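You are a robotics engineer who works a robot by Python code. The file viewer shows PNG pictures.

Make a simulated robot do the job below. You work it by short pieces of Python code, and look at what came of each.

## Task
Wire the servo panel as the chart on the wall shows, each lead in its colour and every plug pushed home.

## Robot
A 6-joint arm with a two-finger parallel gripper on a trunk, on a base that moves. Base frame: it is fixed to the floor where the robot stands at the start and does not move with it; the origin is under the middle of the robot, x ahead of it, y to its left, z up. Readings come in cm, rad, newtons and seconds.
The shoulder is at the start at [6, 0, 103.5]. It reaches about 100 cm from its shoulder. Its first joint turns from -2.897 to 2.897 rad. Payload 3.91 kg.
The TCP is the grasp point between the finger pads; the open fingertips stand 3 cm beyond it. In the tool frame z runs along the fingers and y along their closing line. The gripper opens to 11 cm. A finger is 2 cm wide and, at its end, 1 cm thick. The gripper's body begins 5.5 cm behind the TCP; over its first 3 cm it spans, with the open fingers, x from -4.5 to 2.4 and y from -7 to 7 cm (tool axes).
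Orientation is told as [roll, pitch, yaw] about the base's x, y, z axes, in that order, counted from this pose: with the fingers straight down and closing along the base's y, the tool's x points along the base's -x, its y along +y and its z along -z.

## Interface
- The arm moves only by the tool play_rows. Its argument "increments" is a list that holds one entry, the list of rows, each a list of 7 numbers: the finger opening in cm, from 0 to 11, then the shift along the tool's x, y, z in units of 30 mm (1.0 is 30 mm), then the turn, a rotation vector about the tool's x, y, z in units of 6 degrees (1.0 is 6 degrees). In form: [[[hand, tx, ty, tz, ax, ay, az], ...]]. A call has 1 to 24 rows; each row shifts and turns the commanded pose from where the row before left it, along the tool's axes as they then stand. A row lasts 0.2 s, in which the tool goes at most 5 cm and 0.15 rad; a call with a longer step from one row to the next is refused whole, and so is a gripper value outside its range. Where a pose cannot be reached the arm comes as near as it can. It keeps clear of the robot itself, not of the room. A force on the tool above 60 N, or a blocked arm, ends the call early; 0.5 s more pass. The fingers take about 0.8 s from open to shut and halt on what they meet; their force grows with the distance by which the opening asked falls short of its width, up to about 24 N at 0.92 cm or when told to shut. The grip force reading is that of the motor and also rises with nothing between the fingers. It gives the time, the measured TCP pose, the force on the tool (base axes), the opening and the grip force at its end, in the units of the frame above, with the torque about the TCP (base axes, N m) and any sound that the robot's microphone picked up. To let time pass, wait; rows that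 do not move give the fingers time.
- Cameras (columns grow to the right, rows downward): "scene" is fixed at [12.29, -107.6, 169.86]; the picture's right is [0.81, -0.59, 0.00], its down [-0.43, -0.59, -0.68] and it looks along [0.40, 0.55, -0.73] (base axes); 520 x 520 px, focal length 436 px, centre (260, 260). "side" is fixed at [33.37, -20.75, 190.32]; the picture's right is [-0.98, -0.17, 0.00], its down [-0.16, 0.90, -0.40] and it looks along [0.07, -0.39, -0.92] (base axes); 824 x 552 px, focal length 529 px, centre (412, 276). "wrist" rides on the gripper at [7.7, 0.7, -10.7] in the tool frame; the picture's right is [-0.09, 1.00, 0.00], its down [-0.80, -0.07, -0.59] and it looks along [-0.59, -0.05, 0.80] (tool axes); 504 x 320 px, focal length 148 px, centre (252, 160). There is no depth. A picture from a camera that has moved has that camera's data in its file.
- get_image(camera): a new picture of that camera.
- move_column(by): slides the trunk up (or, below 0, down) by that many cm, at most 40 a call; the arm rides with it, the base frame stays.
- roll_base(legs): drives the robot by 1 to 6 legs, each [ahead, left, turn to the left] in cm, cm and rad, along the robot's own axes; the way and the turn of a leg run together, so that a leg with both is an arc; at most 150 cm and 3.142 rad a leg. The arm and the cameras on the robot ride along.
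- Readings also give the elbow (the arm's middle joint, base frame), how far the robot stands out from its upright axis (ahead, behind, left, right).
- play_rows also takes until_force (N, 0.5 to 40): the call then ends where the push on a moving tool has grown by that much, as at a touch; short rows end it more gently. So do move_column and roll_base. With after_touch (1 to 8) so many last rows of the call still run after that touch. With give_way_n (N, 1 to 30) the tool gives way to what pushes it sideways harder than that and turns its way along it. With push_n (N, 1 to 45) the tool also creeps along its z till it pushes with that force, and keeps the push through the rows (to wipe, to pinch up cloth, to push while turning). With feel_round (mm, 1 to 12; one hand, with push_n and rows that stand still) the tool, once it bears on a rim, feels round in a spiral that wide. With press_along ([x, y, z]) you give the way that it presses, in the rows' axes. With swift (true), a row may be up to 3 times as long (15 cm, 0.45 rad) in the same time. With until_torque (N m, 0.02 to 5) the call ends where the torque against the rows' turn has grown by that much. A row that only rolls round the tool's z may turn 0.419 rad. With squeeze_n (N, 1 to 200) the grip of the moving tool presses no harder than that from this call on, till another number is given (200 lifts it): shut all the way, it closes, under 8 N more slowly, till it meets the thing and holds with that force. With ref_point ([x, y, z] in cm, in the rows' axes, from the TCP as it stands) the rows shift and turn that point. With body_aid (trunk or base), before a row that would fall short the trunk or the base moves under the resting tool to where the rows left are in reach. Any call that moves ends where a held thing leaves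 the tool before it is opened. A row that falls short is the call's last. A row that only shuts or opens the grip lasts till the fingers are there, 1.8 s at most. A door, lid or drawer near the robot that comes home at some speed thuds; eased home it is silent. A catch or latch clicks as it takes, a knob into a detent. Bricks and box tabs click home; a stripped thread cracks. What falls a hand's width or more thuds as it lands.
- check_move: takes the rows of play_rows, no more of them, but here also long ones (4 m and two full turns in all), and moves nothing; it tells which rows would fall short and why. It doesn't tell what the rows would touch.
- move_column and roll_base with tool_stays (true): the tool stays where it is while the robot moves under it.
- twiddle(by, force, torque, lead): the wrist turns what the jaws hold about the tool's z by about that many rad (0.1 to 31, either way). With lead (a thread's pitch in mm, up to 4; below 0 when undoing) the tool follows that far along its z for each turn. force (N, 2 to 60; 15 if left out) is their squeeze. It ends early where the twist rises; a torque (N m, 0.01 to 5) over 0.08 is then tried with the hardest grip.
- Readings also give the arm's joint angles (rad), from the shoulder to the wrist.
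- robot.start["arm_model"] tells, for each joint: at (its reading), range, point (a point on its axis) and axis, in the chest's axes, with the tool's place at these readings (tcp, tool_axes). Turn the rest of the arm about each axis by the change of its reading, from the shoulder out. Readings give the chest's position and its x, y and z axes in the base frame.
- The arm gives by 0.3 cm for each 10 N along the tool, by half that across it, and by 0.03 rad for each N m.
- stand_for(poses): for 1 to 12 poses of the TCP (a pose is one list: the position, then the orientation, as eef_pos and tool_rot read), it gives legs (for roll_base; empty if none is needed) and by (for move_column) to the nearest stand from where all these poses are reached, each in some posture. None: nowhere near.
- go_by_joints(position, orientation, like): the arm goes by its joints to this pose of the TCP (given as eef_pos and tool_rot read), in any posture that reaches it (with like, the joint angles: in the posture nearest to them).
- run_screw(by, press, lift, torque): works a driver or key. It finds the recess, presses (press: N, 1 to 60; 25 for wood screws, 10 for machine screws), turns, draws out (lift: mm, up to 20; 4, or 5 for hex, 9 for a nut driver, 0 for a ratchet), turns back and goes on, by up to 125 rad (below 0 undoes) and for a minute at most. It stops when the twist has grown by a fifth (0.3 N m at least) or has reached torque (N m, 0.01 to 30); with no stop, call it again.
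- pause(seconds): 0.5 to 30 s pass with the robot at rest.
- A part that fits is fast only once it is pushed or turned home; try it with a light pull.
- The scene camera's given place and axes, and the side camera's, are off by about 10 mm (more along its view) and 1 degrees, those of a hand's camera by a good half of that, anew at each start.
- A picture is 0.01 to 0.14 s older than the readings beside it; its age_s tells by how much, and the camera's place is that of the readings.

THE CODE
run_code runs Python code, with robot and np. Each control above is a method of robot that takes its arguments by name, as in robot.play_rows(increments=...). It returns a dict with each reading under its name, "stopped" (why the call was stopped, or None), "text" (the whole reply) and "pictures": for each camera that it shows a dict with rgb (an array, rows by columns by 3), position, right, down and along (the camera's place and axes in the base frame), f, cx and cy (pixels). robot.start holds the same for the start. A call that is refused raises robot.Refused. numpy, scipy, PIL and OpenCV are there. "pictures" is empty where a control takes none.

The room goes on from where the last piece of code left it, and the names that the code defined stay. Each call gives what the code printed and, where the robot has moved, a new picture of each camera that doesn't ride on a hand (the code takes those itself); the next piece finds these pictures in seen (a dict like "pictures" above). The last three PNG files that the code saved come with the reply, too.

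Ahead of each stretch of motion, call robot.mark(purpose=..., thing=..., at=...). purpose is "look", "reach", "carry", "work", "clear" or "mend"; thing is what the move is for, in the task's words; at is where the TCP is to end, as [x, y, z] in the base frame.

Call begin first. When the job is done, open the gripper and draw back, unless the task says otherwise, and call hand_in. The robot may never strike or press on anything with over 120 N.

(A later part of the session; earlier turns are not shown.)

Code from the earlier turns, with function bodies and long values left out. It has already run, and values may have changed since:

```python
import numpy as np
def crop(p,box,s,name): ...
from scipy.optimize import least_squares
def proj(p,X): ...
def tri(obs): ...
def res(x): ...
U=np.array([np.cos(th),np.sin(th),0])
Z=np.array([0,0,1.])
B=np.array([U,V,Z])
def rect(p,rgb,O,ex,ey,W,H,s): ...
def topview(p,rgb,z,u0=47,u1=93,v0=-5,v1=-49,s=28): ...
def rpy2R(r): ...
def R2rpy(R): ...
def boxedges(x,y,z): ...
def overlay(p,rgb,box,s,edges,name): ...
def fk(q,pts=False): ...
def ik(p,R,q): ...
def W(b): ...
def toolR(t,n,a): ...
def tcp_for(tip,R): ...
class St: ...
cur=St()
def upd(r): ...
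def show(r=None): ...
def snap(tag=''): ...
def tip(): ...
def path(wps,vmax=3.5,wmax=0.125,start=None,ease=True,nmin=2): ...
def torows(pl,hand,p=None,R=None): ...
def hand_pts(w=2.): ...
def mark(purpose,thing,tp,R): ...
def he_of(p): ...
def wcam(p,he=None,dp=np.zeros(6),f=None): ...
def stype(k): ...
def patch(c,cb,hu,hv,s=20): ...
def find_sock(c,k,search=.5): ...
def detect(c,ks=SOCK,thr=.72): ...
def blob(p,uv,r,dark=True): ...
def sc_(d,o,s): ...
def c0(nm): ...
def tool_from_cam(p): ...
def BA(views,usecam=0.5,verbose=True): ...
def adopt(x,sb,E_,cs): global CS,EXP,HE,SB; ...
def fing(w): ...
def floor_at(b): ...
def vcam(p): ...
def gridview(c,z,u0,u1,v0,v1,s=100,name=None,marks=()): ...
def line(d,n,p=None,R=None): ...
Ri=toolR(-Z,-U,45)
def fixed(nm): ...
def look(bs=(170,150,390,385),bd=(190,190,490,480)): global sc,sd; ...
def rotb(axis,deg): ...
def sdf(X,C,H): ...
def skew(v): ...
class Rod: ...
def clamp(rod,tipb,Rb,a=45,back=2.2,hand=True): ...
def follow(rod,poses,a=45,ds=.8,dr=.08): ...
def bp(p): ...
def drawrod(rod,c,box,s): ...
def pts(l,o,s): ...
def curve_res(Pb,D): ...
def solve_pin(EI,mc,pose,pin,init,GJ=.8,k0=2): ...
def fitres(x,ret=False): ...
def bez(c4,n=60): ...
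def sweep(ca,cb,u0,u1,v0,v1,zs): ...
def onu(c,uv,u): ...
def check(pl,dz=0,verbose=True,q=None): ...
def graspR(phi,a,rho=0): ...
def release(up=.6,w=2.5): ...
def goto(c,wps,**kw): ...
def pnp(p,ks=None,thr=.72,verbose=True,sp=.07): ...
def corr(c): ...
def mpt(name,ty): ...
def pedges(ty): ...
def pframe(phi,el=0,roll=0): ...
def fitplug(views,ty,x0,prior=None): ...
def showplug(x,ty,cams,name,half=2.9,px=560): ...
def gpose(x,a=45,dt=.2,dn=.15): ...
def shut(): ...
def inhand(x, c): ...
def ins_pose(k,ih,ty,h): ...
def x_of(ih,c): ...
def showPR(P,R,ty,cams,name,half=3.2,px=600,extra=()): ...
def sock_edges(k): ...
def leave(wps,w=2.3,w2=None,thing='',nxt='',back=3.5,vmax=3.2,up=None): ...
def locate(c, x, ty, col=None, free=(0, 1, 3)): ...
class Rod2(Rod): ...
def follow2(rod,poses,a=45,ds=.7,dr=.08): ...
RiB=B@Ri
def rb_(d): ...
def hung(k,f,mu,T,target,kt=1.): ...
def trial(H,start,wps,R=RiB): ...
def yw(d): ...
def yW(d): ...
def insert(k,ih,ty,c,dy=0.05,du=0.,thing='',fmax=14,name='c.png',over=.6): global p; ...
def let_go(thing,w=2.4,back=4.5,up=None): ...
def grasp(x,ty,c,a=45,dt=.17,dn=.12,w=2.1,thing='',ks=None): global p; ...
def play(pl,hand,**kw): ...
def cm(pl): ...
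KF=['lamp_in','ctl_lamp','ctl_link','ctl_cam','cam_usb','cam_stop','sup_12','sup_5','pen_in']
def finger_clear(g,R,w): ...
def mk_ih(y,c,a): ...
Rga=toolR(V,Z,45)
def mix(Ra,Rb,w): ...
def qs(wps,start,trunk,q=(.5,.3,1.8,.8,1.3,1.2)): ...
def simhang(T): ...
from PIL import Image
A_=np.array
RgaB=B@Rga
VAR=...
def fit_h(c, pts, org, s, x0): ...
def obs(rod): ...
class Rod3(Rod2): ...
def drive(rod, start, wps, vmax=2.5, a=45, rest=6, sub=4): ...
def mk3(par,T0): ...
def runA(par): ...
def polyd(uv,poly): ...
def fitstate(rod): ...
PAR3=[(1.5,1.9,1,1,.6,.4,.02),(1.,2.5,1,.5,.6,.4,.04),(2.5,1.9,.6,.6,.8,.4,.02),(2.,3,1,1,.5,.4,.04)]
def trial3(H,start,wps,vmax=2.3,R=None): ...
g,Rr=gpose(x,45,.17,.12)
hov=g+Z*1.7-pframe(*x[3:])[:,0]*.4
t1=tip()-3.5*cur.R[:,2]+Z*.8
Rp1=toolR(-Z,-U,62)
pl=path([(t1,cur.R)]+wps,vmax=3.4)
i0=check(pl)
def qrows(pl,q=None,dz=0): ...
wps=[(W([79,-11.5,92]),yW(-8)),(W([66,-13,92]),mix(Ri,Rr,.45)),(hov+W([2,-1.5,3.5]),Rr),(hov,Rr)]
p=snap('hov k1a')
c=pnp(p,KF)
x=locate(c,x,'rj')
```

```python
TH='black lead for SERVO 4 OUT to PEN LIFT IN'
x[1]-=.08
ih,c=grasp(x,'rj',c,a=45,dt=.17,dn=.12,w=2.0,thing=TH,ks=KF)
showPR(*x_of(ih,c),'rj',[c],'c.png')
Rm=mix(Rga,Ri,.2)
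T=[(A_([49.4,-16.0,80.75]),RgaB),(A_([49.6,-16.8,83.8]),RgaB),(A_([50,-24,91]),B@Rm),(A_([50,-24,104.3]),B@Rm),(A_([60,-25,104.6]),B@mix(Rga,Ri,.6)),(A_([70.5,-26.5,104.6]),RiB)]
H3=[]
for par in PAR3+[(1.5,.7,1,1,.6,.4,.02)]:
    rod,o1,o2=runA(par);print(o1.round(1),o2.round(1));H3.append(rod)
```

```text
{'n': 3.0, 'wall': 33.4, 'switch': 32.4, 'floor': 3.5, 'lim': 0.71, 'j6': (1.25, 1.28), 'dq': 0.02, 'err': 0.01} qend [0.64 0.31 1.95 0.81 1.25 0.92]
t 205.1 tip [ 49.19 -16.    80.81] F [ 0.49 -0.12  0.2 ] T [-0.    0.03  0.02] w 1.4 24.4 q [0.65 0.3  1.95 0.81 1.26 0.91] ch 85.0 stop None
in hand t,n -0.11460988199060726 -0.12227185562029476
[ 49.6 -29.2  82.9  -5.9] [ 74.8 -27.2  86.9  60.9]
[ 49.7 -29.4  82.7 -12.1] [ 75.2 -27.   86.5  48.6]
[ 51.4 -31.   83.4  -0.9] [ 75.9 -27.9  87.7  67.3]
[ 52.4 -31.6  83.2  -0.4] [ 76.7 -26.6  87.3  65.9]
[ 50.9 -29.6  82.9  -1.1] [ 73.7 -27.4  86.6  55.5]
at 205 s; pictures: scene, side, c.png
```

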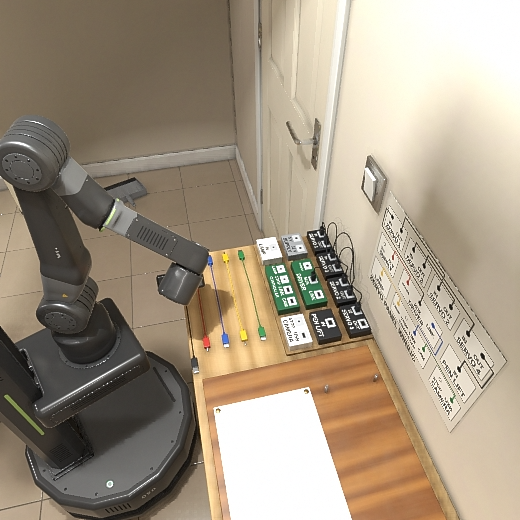

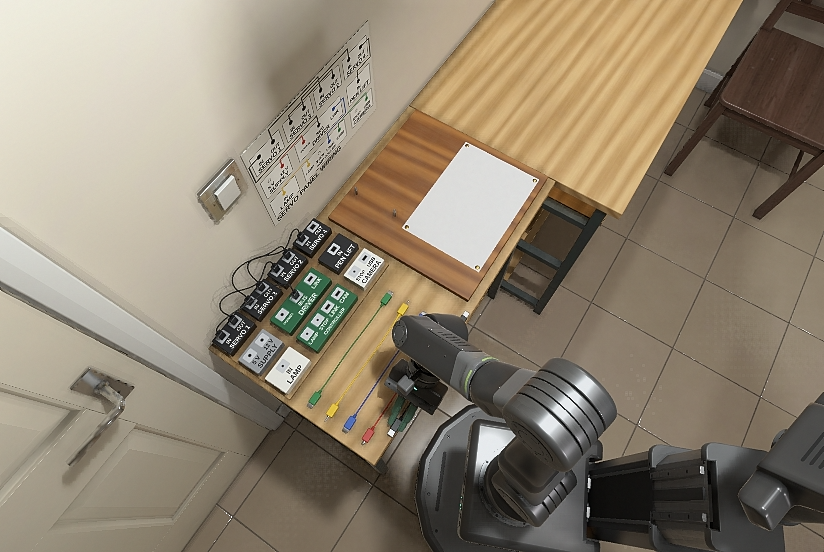

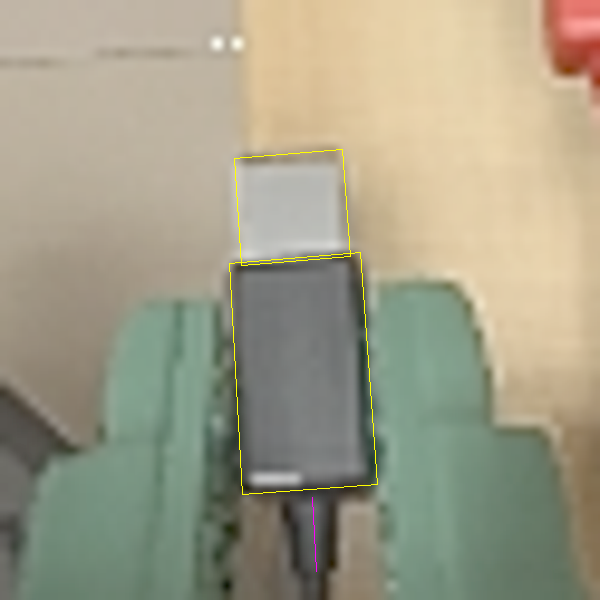

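```python
g,Rs_=ins_pose('s4_out',ih,'rj',1.15); mark('carry',TH,g,Rs_)
w1=[(W([49.5,-16.8,83.8]),Rga),(W([50,-24,91.3]),Rm)]
pl=path(w1,vmax=3.0);check(pl);r=play(pl,0); show()
r=upd(robot.move_column(by=14.3)); show()
w2=[(W([59,-25,105.2]),mix(Rga,Ri,.58)),(W([69.5,-26.5,104.7]),Ri)]
qs(w2,(tip(),cur.R),cur.ch[2],q=cur.q)
pl=path(w2,vmax=2.4);check(pl);print(cm(pl))
sc=fixed('scene'); sd=fixed('side');p=snap('hang k1');c=pnp(p,KF)
crop(sc,(140,170,300,380),5,'a.png');crop(sd,(320,280,520,470),5,'b.png');Image.fromarray(p['rgb']).resize((1512,960),Image.LANCZOS).save('c.png')
```

```text
{'n': 7.0, 'wall': 33.8, 'switch': 32.4, 'floor': 4.6, 'lim': 0.53, 'j6': (1.28, 1.48), 'dq': 0.06, 'err': 0.0} qend [0.72 0.07 1.75 0.53 1.48 0.84]
t 206.9 tip [ 49.96 -24.09  91.23] F [ 0.18 -0.68 -0.6 ] T [ 0.03 -0.01  0.01] w 1.4 24.4 q [0.72 0.07 1.75 0.53 1.48 0.83] ch 85.0 stop None
t 209.2 tip [ 49.96 -24.05 105.45] F [ 0.24  0.21 -0.5 ] T [0.01 0.01 0.03] w 1.4 24.5 q [0.72 0.07 1.75 0.53 1.49 0.84] ch 99.0 stop None
trunk 99.03 J2min 0.05 J4max 1.91 J6 0.29 1.46 dq 0.11 end [ 0.37  0.16  1.91 -0.1   0.29  0.13]
{'n': 15.0, 'wall': 25.8, 'switch': 24.0, 'floor': 27.6, 'lim': 0.55, 'j6': (0.29, 1.46), 'dq': 0.11, 'err': 0.0} qend [ 0.37  0.16  1.91 -0.1   0.29  0.13]
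every row is in reach
pnp {'lamp_in': 0.05, 'ctl_lamp': 0.11, 'ctl_link': 0.03, 'sup_12': 0.06, 'sup_5': 0.08} corr [ 0.01 -0.01  0.01] tip [ 49.94 -24.07 105.43]
at 210 s; pictures: scene, side, a.png, b.png, c.png
```

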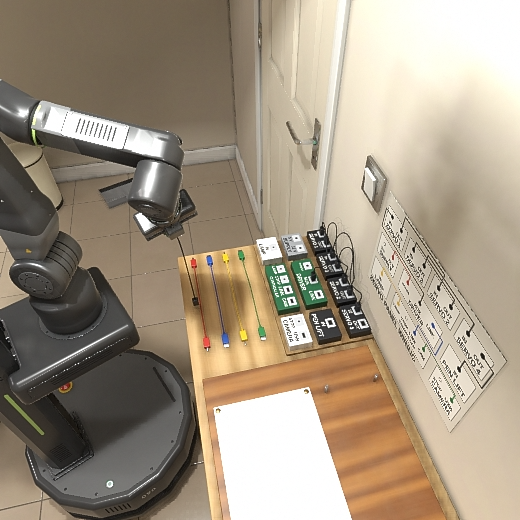

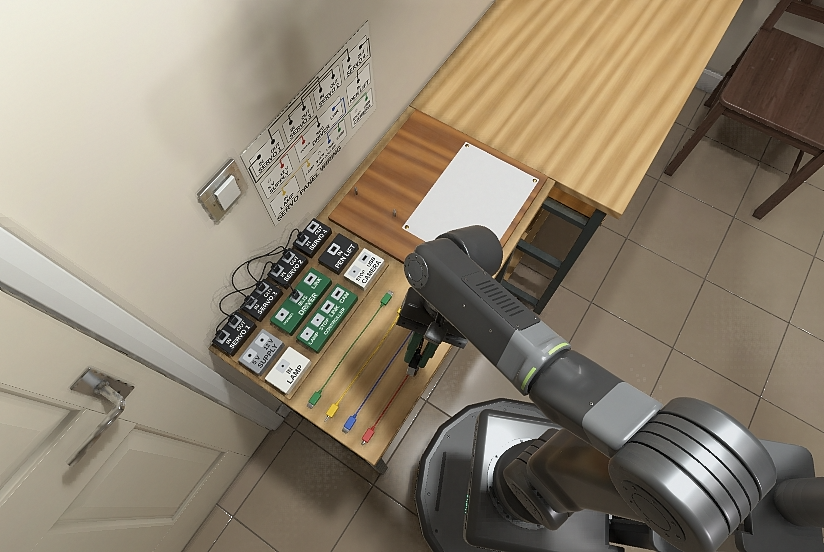

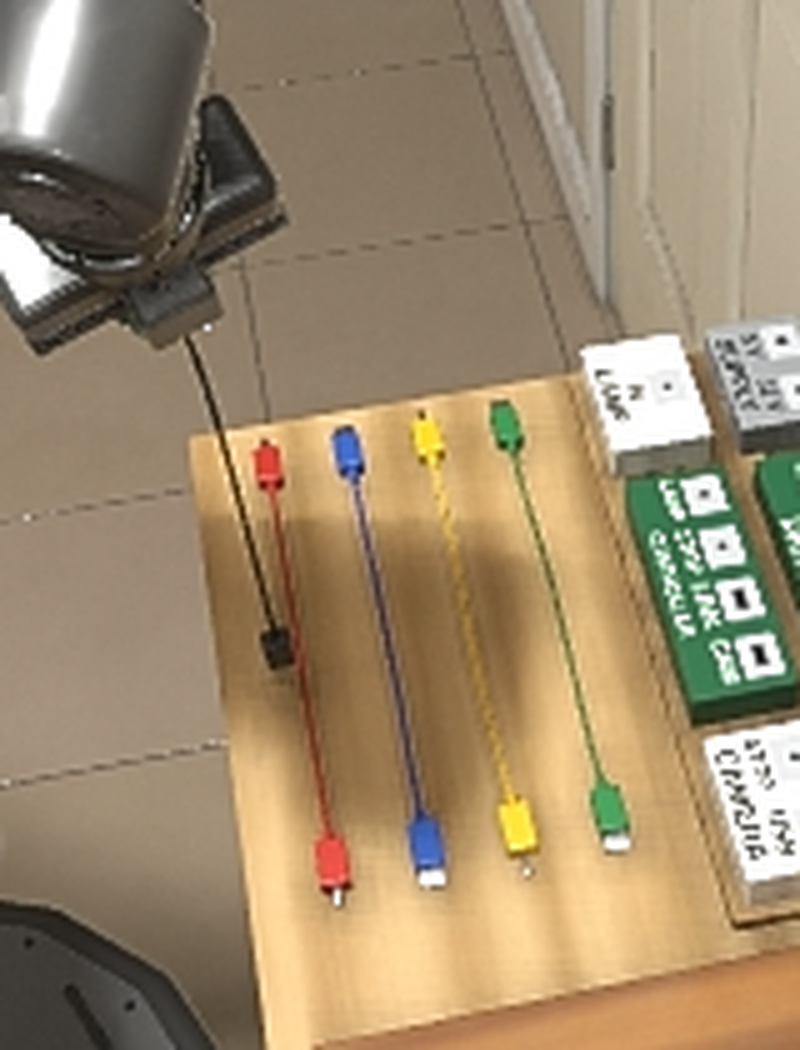

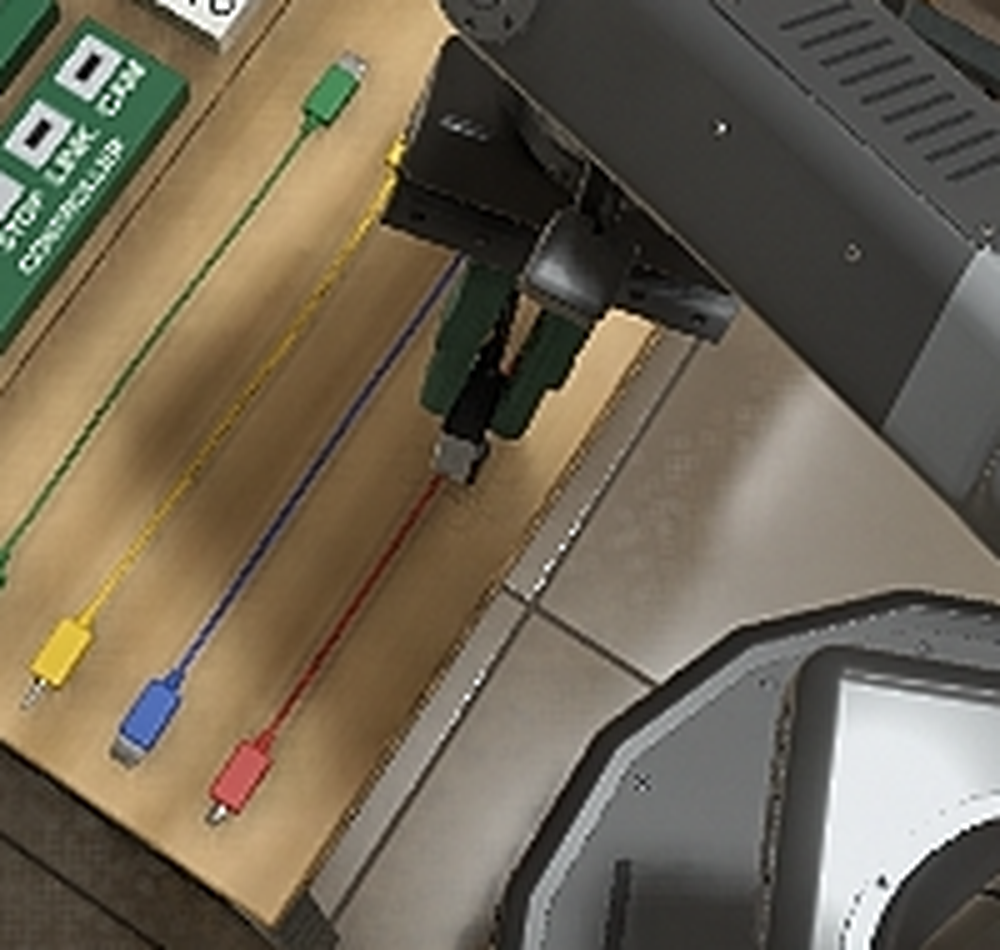

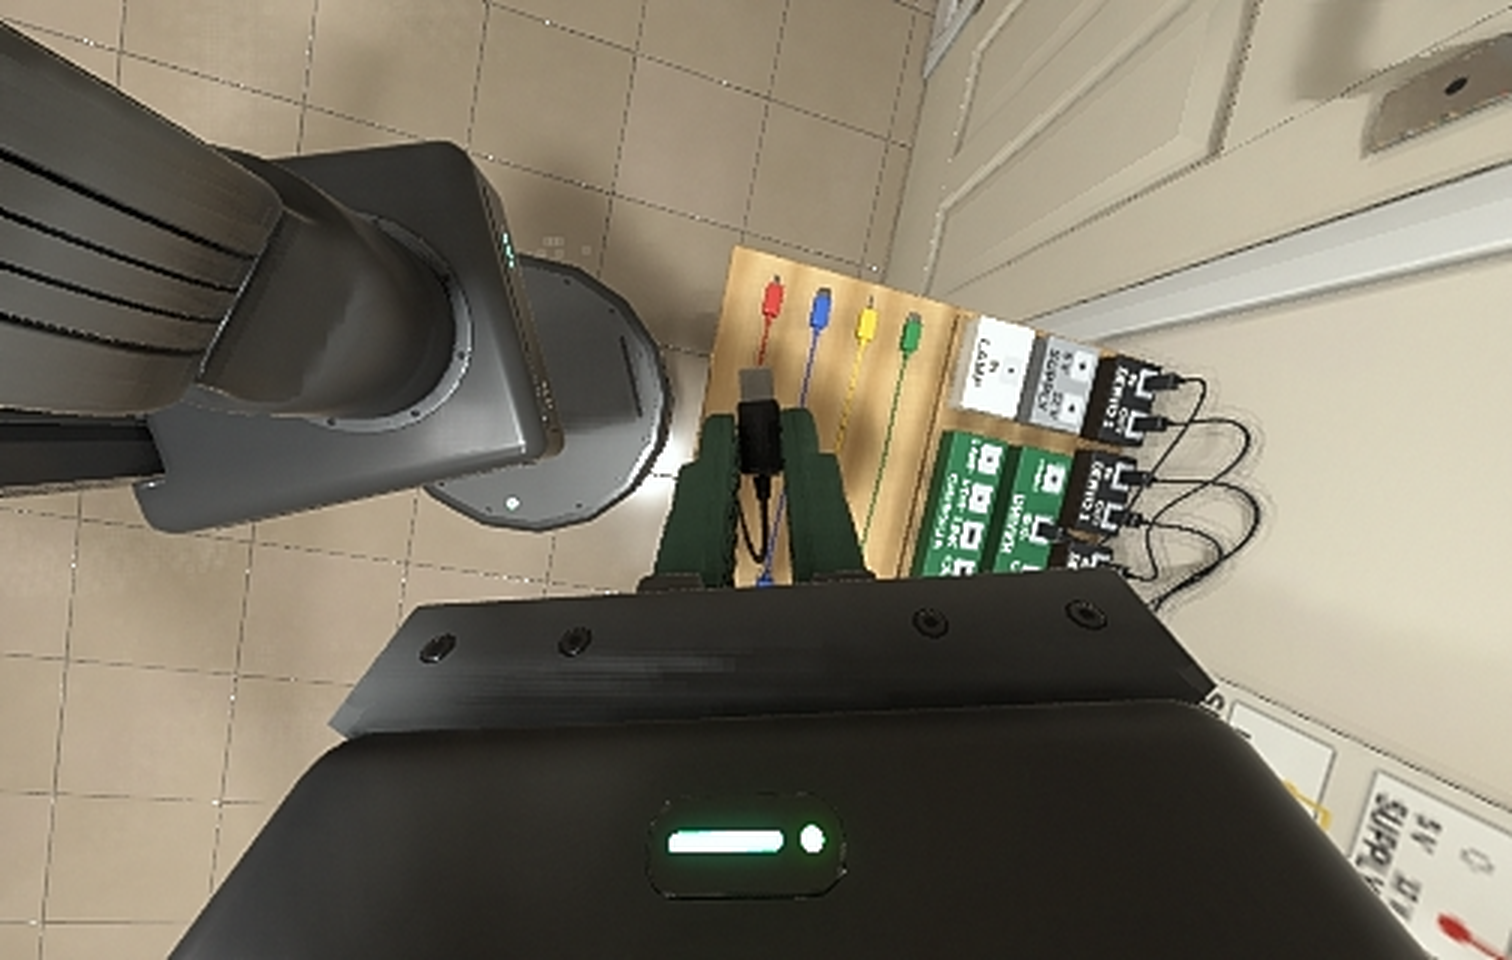

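```python
b=B@tri([(sc,(140+277/5,170+648/5)),(sd,(320+470/5,280+462/5))]);print(b)
assert b[2]>83.4
r=play(pl,0);show()
p=snap('hang k1 b');c=pnp(p,KF);sc=fixed('scene'); sd=fixed('side')
crop(sc,(200,180,340,330),6,'a.png');crop(sd,(250,250,430,410),6,'b.png');Image.fromarray(p['rgb']).resize((1512,960),Image.LANCZOS).save('c.png')
```

```text
[ 51.79 -26.62  83.77]
t 215.0 tip [ 69.52 -26.59 104.76] F [ 0.92 -0.37 -0.5 ] T [-0.   -0.02 -0.02] w 1.4 24.0 q [ 0.37  0.15  1.91 -0.1   0.29  0.13] ch 99.0 stop None
pnp {'lamp_in': 0.1, 'ctl_lamp': 0.09, 'ctl_link': 0.79, 'ctl_cam': 0.04, 'cam_usb': 0.12, 'cam_stop': 0.03, 'sup_12': 0.05, 'sup_5': 0.05, 'pen_in': 0.08} corr [0.02 0.06 0.02] tip [ 69.56 -26.48 104.78]
at 215 s; pictures: scene, side, a.png, b.png, c.png
```

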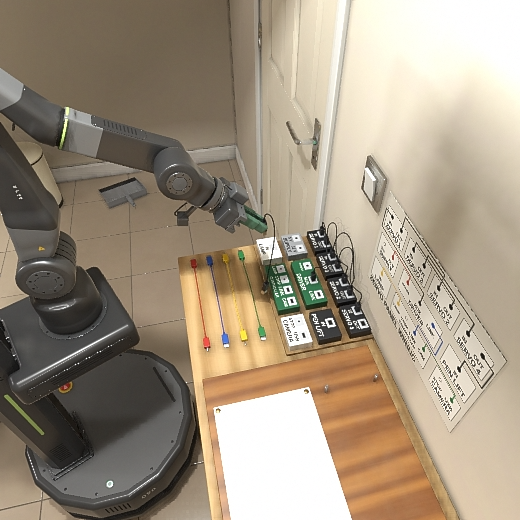

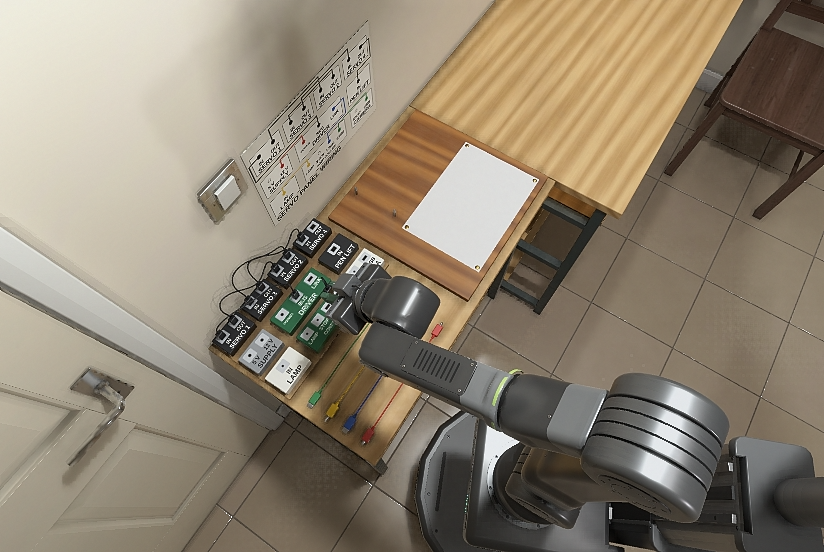

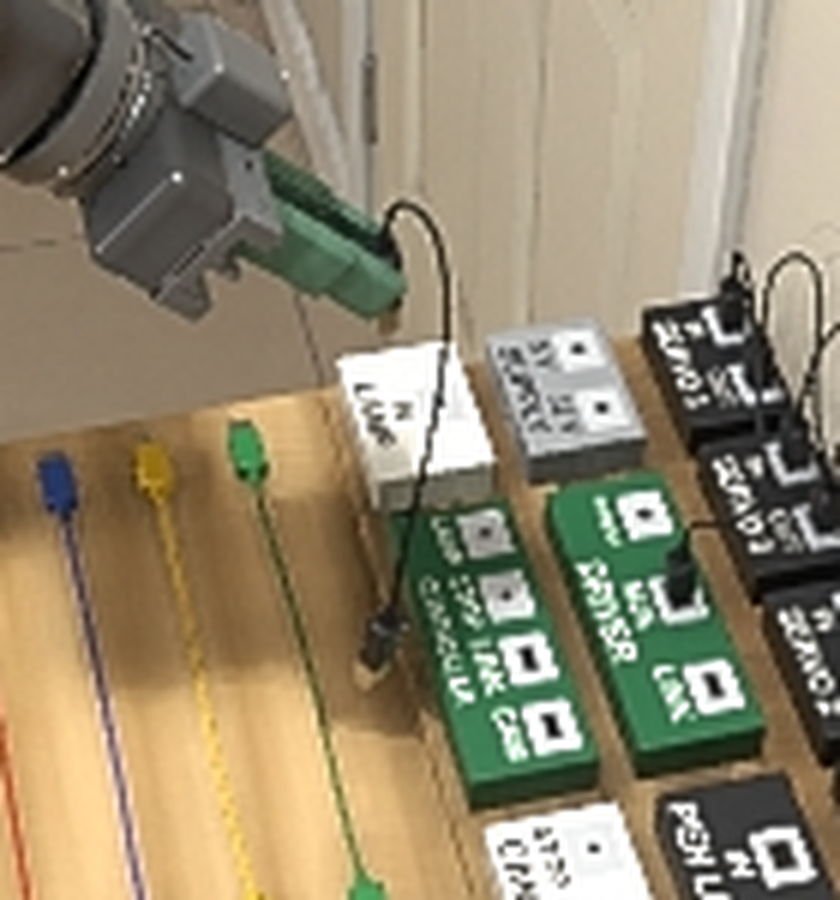

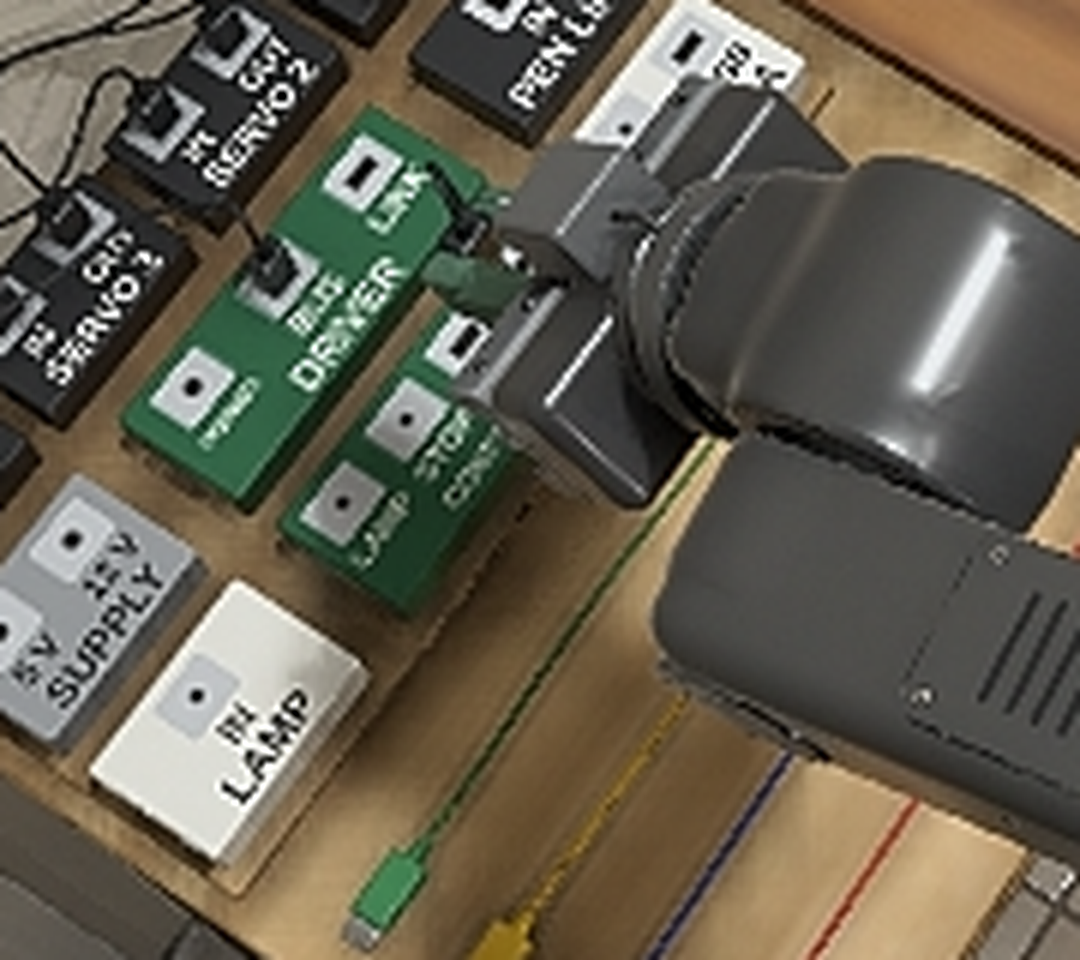

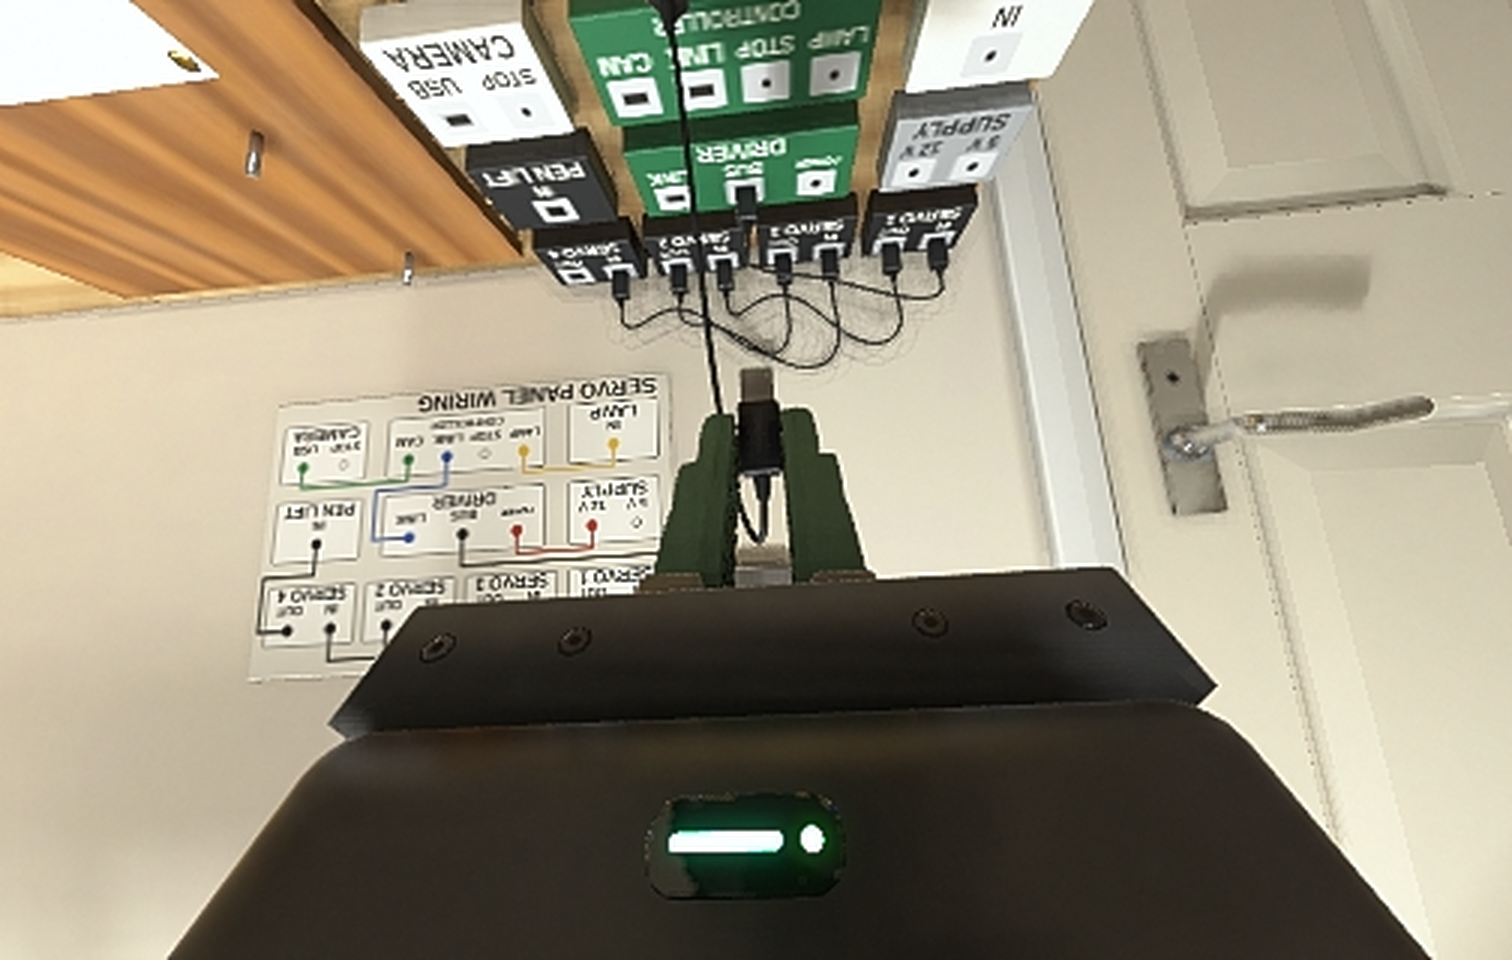

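```python
sc0=sc
p=snap('hang k1 c');c=pnp(p,[k for k in KF if k!='ctl_link']);sc=fixed('scene'); sd=fixed('side')
crop(c,(205,0,245,30),16,'a.png');crop(sc,(252,274,278,300),24,'b.png');crop(sc0,(252,274,278,300),24,'c.png')
```

```text
pnp {'lamp_in': 0.07, 'ctl_lamp': 0.13, 'ctl_cam': 0.03, 'cam_usb': 0.06, 'cam_stop': 0.08, 'sup_12': 0.07, 'sup_5': 0.04, 'pen_in': 0.1} corr [0.01 0.05 0.02] tip [ 69.55 -26.49 104.78]
at 218 s; pictures: a.png, b.png, c.png
```

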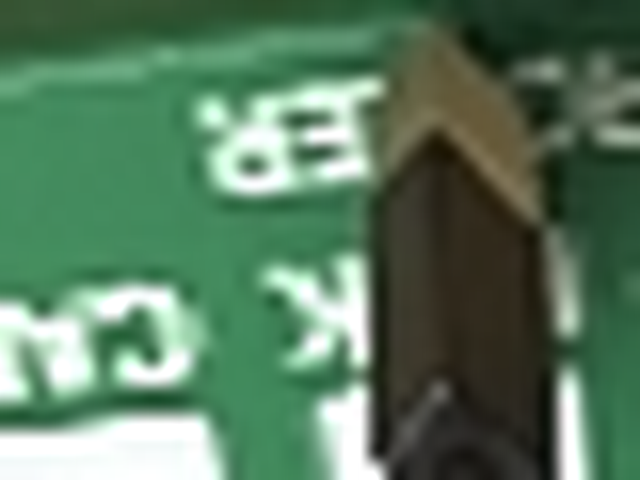

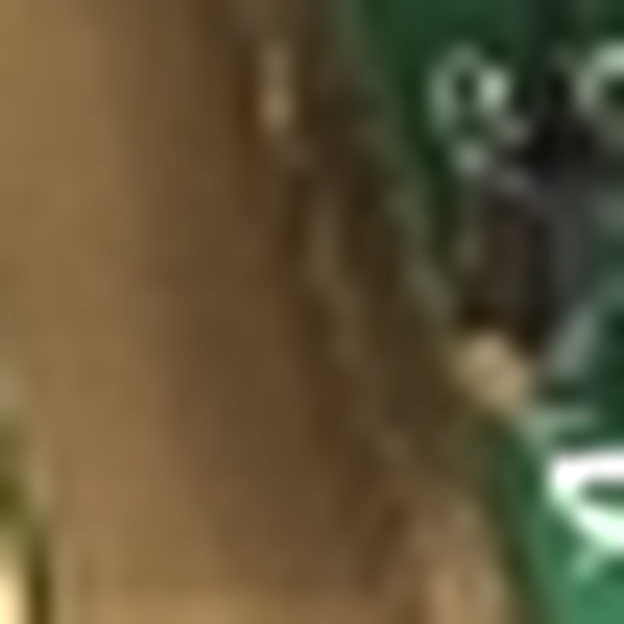

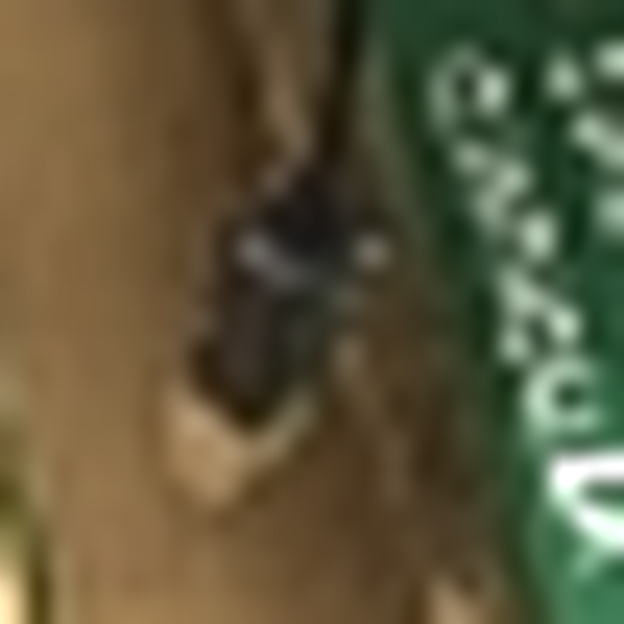

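```python
ims=[];ims2=[]
for i in range(10):
    r_=robot.get_image(camera='scene');ims.append(np.array(Image.fromarray(r_['pictures']['scene']['rgb'][268:304,252:288]).resize((216,216),Image.LANCZOS)))
    r2=robot.get_image(camera='wrist');ims2.append(np.array(Image.fromarray(r2['pictures']['wrist']['rgb'][0:54,200:254]).resize((216,216),Image.LANCZOS)));print(r2.get('time',r2['text'][:30]),end=' ')
Image.fromarray(np.concatenate([np.concatenate(ims[:5],1),np.concatenate(ims2[:5],1),np.concatenate(ims[5:],1),np.concatenate(ims2[5:],1)],0)).save('a.png')
```

```text
taken taken taken taken taken taken taken taken taken taken
at 218 s; pictures: a.png
```

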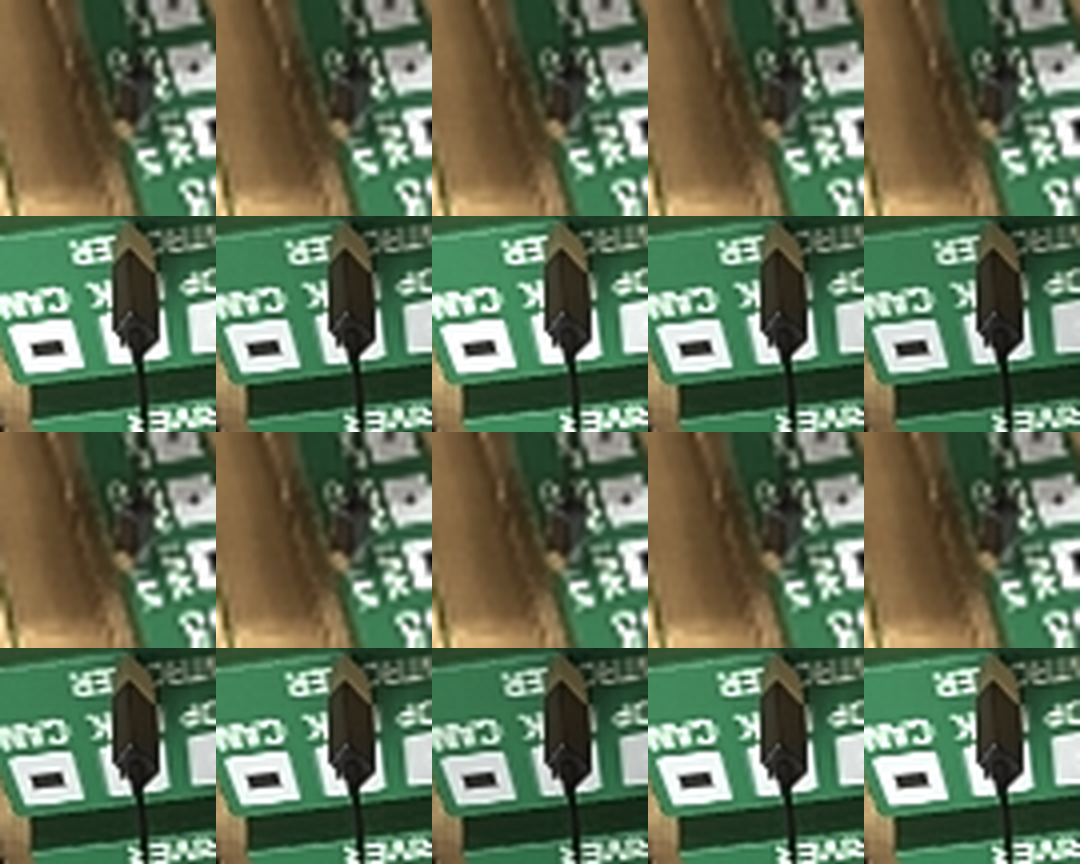

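```python
p=snap('hang k1 d');c=pnp(p,[k for k in KF if k!='ctl_link']);sc=fixed('scene'); sd=fixed('side')
crop(c,(215,0,255,44),16,'a.png');crop(sc,(240,200,300,300),10,'b.png')
```

```text
pnp {'lamp_in': 0.08, 'ctl_lamp': 0.13, 'ctl_cam': 0.04, 'cam_usb': 0.05, 'cam_stop': 0.08, 'sup_12': 0.09, 'sup_5': 0.04, 'pen_in': 0.1} corr [0.01 0.05 0.02] tip [ 69.55 -26.49 104.78]
at 218 s; pictures: a.png, b.png
```

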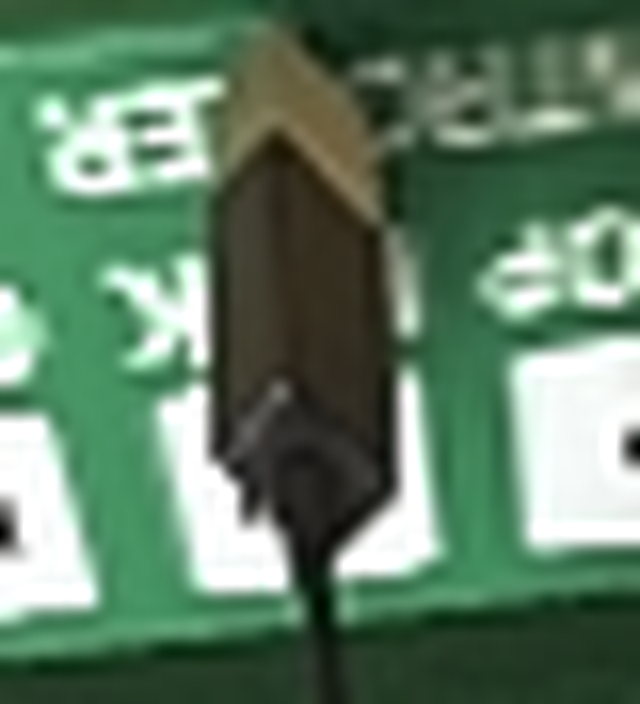

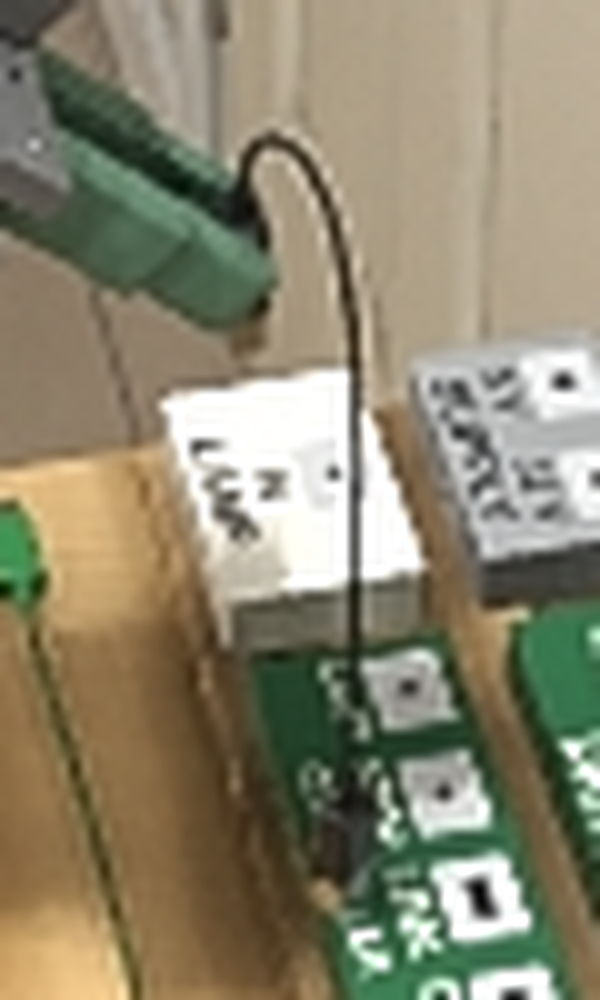

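```python
d=sc_({'rLB':(212,462),'rLT':(283,385),'rRT':(398,495),'fLB':(210,200),'fLT':(278,122),'fRT':(385,235),'tLT':(272,18)},(215,0),16)
y=fitplug([(c,d,.5),(sc,{'mCC':(274.6,284.3)},.5)],'rj',[71.7,-28.5,86.6,-50,82,110],prior=[5,5,5,500,500,500]);Ry=B@pframe(*y[3:]);print(Ry.T.round(2))
cs=np.array([(240,200),(246,160),(270,137),(303,155),(335,220),(353,310),(357,450),(356,650),(353,790)])/10+(240,200)
cw=np.array([(762,480),(762,530),(753,541),(740,522),(722,415),(712,300),(706,200),(704,115)])/3
startH=(B@(c['tcp']+3*c['R'][:,2]),B@c['R'])
def fitstate2(rod,start,cs,cw,y):
    rod.p0,rod.R0=clamp(rod,*start,back=1.45+rod.boot);th0=rod.th.copy();Ry=B@pframe(*y[3:])
    def rs(x):
        th=x.reshape(-1,3);P,Rs,Jr,X=rod.fk(th);Pw=P@B;R=Rs[-1];cc=P[-1]+R[:,2]*(rod.boot+1.25)
        return np.r_[polyd(proj(sc,Pw),cs)/1.,polyd(proj(c,Pw),cw)/2.5,(cc-y[:3])/.25,(R[:,2]-Ry[:,0])/.06,np.cross(R[:,1],Ry[:,1])/.05,(th-th0)[:,:2].ravel()/.6,np.diff(th[3:,:2],axis=0).ravel()/.15,(th-th0)[:,2]/.15]
    o=least_squares(rs,th0.ravel());rod.th=o.x.reshape(-1,3);rod.d0[:]=0;rod.Xo=None;rod.Xp=None;rod.P,rod.Rs,rod.J0,rod.X=rod.fk(rod.th);return np.sqrt(np.mean(o.fun**2))
for rod in H3:
    e=fitstate2(rod,startH,cs,cw,y);o3=obs(rod)
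    for i in range(10): rod.step(rod.p0,rod.R0)
    print('fit',round(e,2),o3.round(1),'relaxed',obs(rod).round(1))
E4=[(89.8,-42.6,87),(89.8,-42.6,84.6)]
VAR.update({'C1':[(72.5,-29,103.2),(78,-33.5,99.5),(84,-38,94.5),(88.7,-41.8,89)],
'C2':[(72,-28.5,102.8),(78,-33.5,98),(84,-38,92.5),(88.5,-41.8,88.3)],
'C3':[(71.5,-30,103),(78,-35.5,98.5),(84,-39.5,93),(88.7,-42.2,88.5)]})
for n in ('C1','C2','C3'):
    print(n);trial3(H3,startH,VAR[n]+E4)
```

```text
plug [ 71.99 -28.1   86.08  23.21  86.28  28.21] sd [ 0.1   0.03  0.13 15.88  1.05 16.82] rms 0.64
[[-0.06  0.03 -1.  ]
 [-0.78 -0.62  0.03]
 [-0.62  0.78  0.06]]
fit 0.59 [ 71.9 -28.1  86.7  38.7] relaxed [ 71.9 -27.7  86.7  39.1]
fit 0.58 [ 71.9 -28.1  86.7  38.7] relaxed [ 71.7 -27.6  86.6  38.9]
fit 0.6 [ 71.9 -28.1  86.7  38.7] relaxed [ 72.3 -27.7  86.8  39.6]
fit 0.59 [ 71.9 -28.1  86.7  38.8] relaxed [ 72.1 -27.7  86.7  39.4]
fit 0.58 [ 71.9 -28.1  86.7  38.6] relaxed [ 71.9 -27.9  86.7  38.8]
C1
    body [ 77.  -31.2  84. ] nose [ 75.2 -29.5  84.2] phi 41 el -6 wide [ 0.63  0.75 -0.22] roll -13
    body [ 76.5 -31.2  84. ] nose [ 74.5 -29.8  84.2] phi 35 el -5 wide [ 0.58  0.82 -0.05] roll -3
    body [ 77.6 -31.7  84. ] nose [ 75.5 -30.4  84.2] phi 32 el -5 wide [0.53 0.83 0.18] roll 10
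    body [ 77.8 -31.7  84.1] nose [ 75.9 -30.1  84.3] phi 40 el -5 wide [ 0.62  0.77 -0.14] roll -8
    body [ 77.1 -31.5  83.9] nose [ 75.1 -30.   84.1] phi 38 el -5 wide [ 0.61  0.79 -0.05] roll -3
C2
    body [ 77.1 -31.1  84. ] nose [ 75.3 -29.5  84.2] phi 42 el -6 wide [ 0.64  0.74 -0.22] roll -12
    body [ 76.2 -31.2  84. ] nose [ 74.2 -29.8  84.1] phi 37 el -3 wide [ 0.6   0.8  -0.07] roll -4
    body [ 78.3 -31.8  84.2] nose [ 76.2 -30.6  84.5] phi 31 el -8 wide [0.53 0.83 0.19] roll 11
    body [ 78.2 -31.3  84.2] nose [ 76.4 -29.6  84.6] phi 43 el -9 wide [ 0.66  0.74 -0.17] roll -10
    body [ 77.1 -31.7  83.9] nose [ 75.1 -30.2  84.1] phi 38 el -5 wide [ 0.61  0.79 -0.05] roll -3
C3
    body [ 76.7 -31.3  84. ] nose [ 74.9 -29.6  84.3] phi 42 el -6 wide [ 0.63  0.74 -0.24] roll -14
    body [ 75.8 -31.3  84.1] nose [ 73.9 -29.7  84.3] phi 39 el -5 wide [ 0.6   0.77 -0.21] roll -12
    body [ 77.5 -32.3  84. ] nose [ 75.4 -31.1  84.3] phi 28 el -6 wide [0.48 0.85 0.23] roll 13
    body [ 77.1 -31.9  84. ] nose [ 75.2 -30.4  84.1] phi 38 el -3 wide [ 0.6   0.78 -0.18] roll -10
    body [ 76.8 -32.   83.9] nose [ 74.9 -30.5  84.1] phi 36 el -5 wide [ 0.58  0.81 -0.02] roll -1
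at 218 s; pictures: none, as the robot has not moved
```

```python
for u_,v_,ph in ((74.5,-31,38),(76,-31.3,38),(77,-31.5,38),(78,-31.7,36)):
    for a in (42,36):
        Rg2=graspR(ph,a)[0];pl=path([(W([83,-38,92]),mix(Ri,Rg2,.3)),(W([u_+.8,v_-.5,88]),mix(Ri,Rg2,.93)),(W([u_,v_,84.2]),Rg2)],start=(W([87,-42.6,88]),Ri))
        print(u_,a,end=' ');check(pl,q=(.71,.85,1.3,.72,.32,-.9),dz=1e-6)
```

```text
74.5 42 {'n': 15.0, 'wall': -1.4, 'switch': -0.9, 'floor': 4.0, 'lim': 0.15, 'j6': (0.35, 1.86), 'dq': 0.28, 'err': 0.01} qend [0.6  1.14 0.8  0.32 1.86 0.45]
74.5 36 {'n': 15.0, 'wall': 0.2, 'switch': -0.5, 'floor': 5.0, 'lim': 0.27, 'j6': (0.35, 1.74), 'dq': 0.28, 'err': 0.01} qend [0.59 1.09 0.89 0.28 1.74 0.45]
76 42 {'n': 15.0, 'wall': -2.8, 'switch': -0.9, 'floor': 4.0, 'lim': 0.11, 'j6': (0.35, 1.9), 'dq': 0.28, 'err': 0.01} qend [0.6  1.18 0.73 0.32 1.9  0.46]
76 36 {'n': 15.0, 'wall': -1.2, 'switch': -1.0, 'floor': 5.0, 'lim': 0.23, 'j6': (0.35, 1.77), 'dq': 0.28, 'err': 0.01} qend [0.59 1.12 0.82 0.28 1.77 0.46]
77 42 {'n': 15.0, 'wall': -3.8, 'switch': -1.0, 'floor': 4.0, 'lim': 0.08, 'j6': (0.35, 1.93), 'dq': 0.28, 'err': 0.01} qend [0.61 1.2  0.67 0.33 1.93 0.47]
77 36 {'n': 15.0, 'wall': -2.1, 'switch': -1.0, 'floor': 5.0, 'lim': 0.21, 'j6': (0.35, 1.8), 'dq': 0.28, 'err': 0.01} qend [0.59 1.14 0.77 0.28 1.8  0.46]
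78 42 {'n': 15.0, 'wall': -4.9, 'switch': -1.0, 'floor': 4.0, 'lim': 0.04, 'j6': (0.35, 1.97), 'dq': 0.28, 'err': 0.01} qend [0.6  1.23 0.61 0.31 1.97 0.46]
78 36 {'n': 14.0, 'wall': -3.3, 'switch': -0.8, 'floor': 5.0, 'lim': 0.17, 'j6': (0.35, 1.84), 'dq': 0.29, 'err': 0.01} qend [0.59 1.17 0.71 0.27 1.84 0.44]
at 218 s; pictures: none, as the robot has not moved
```

```python
def gclear(u_,v_,ph,a,z=84.2,dz=0,rho=0):
    Rg2=graspR(ph,a,rho)[0];o=[]
    for h in (2.,0):
        tp=W([u_,v_,z+h]);i=check([(tp-3*Rg2[:,2],Rg2)],q=(.59,1.09,.89,.28,1.74,.45) if ph>-20 else (.9,1,.9,-.3,1.7,-.6),dz=dz+1e-6,verbose=False);o.append(i)
    return 'w%.1f s%.1f j6 %.2f'%(min(i['wall'] for i in o),min(i['switch'] for i in o),max(i['j6'][1] for i in o))
for u_,v_,ph in ((72.5,-31,7),(72.5,-31,35),(73.5,-31,35),(74.5,-31,38),(76,-31.3,38),(77,-31.5,38),(73,-39,10),(73.5,-39,20),(74.5,-39,20),(73.5,-39,35),(74.5,-39,35),(79,-57,-53)):
    print(u_,v_,ph,[ (a,gclear(u_,v_,ph,a)) for a in (36,30,25)])
```

```text
72.5 -31 7 [(36, 'w1.2 s1.3 j6 1.77'), (30, 'w3.3 s2.3 j6 1.64'), (25, 'w5.1 s3.9 j6 1.54')]
72.5 -31 35 [(36, 'w1.8 s0.6 j6 1.74'), (30, 'w3.7 s2.1 j6 1.62'), (25, 'w5.4 s3.7 j6 1.51')]
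73.5 -31 35 [(36, 'w0.9 s0.1 j6 1.76'), (30, 'w2.8 s1.3 j6 1.64'), (25, 'w4.4 s2.7 j6 1.53')]
74.5 -31 38 [(36, 'w0.2 s-0.1 j6 1.77'), (30, 'w2.0 s0.7 j6 1.64'), (25, 'w3.7 s1.9 j6 1.54')]
76 -31.3 38 [(36, 'w-1.2 s-0.7 j6 1.81'), (30, 'w0.6 s-0.7 j6 1.68'), (25, 'w2.2 s0.5 j6 1.57')]
77 -31.5 38 [(36, 'w-2.1 s-0.8 j6 1.83'), (30, 'w-0.3 s-0.6 j6 1.70'), (25, 'w1.3 s-0.1 j6 1.59')]
73 -39 10 [(36, 'w-0.2 s0.9 j6 1.83'), (30, 'w1.8 s1.3 j6 1.69'), (25, 'w3.6 s2.2 j6 1.58')]
73.5 -39 20 [(36, 'w-0.7 s0.6 j6 1.85'), (30, 'w1.3 s0.6 j6 1.72'), (25, 'w3.1 s1.7 j6 1.60')]
74.5 -39 20 [(36, 'w-1.6 s0.5 j6 1.88'), (30, 'w0.3 s0.0 j6 1.74'), (25, 'w2.1 s0.7 j6 1.63')]
73.5 -39 35 [(36, 'w0.2 s4.9 j6 1.84'), (30, 'w2.0 s3.8 j6 1.70'), (25, 'w3.6 s3.1 j6 1.59')]
74.5 -39 35 [(36, 'w-0.7 s4.6 j6 1.86'), (30, 'w1.1 s3.7 j6 1.73'), (25, 'w2.7 s2.6 j6 1.61')]
79 -57 -53 [(36, 'w0.8 s6.0 j6 1.45'), (30, 'w1.3 s5.3 j6 1.40'), (25, 'w1.8 s5.6 j6 1.37')]
at 218 s; pictures: none, as the robot has not moved
```

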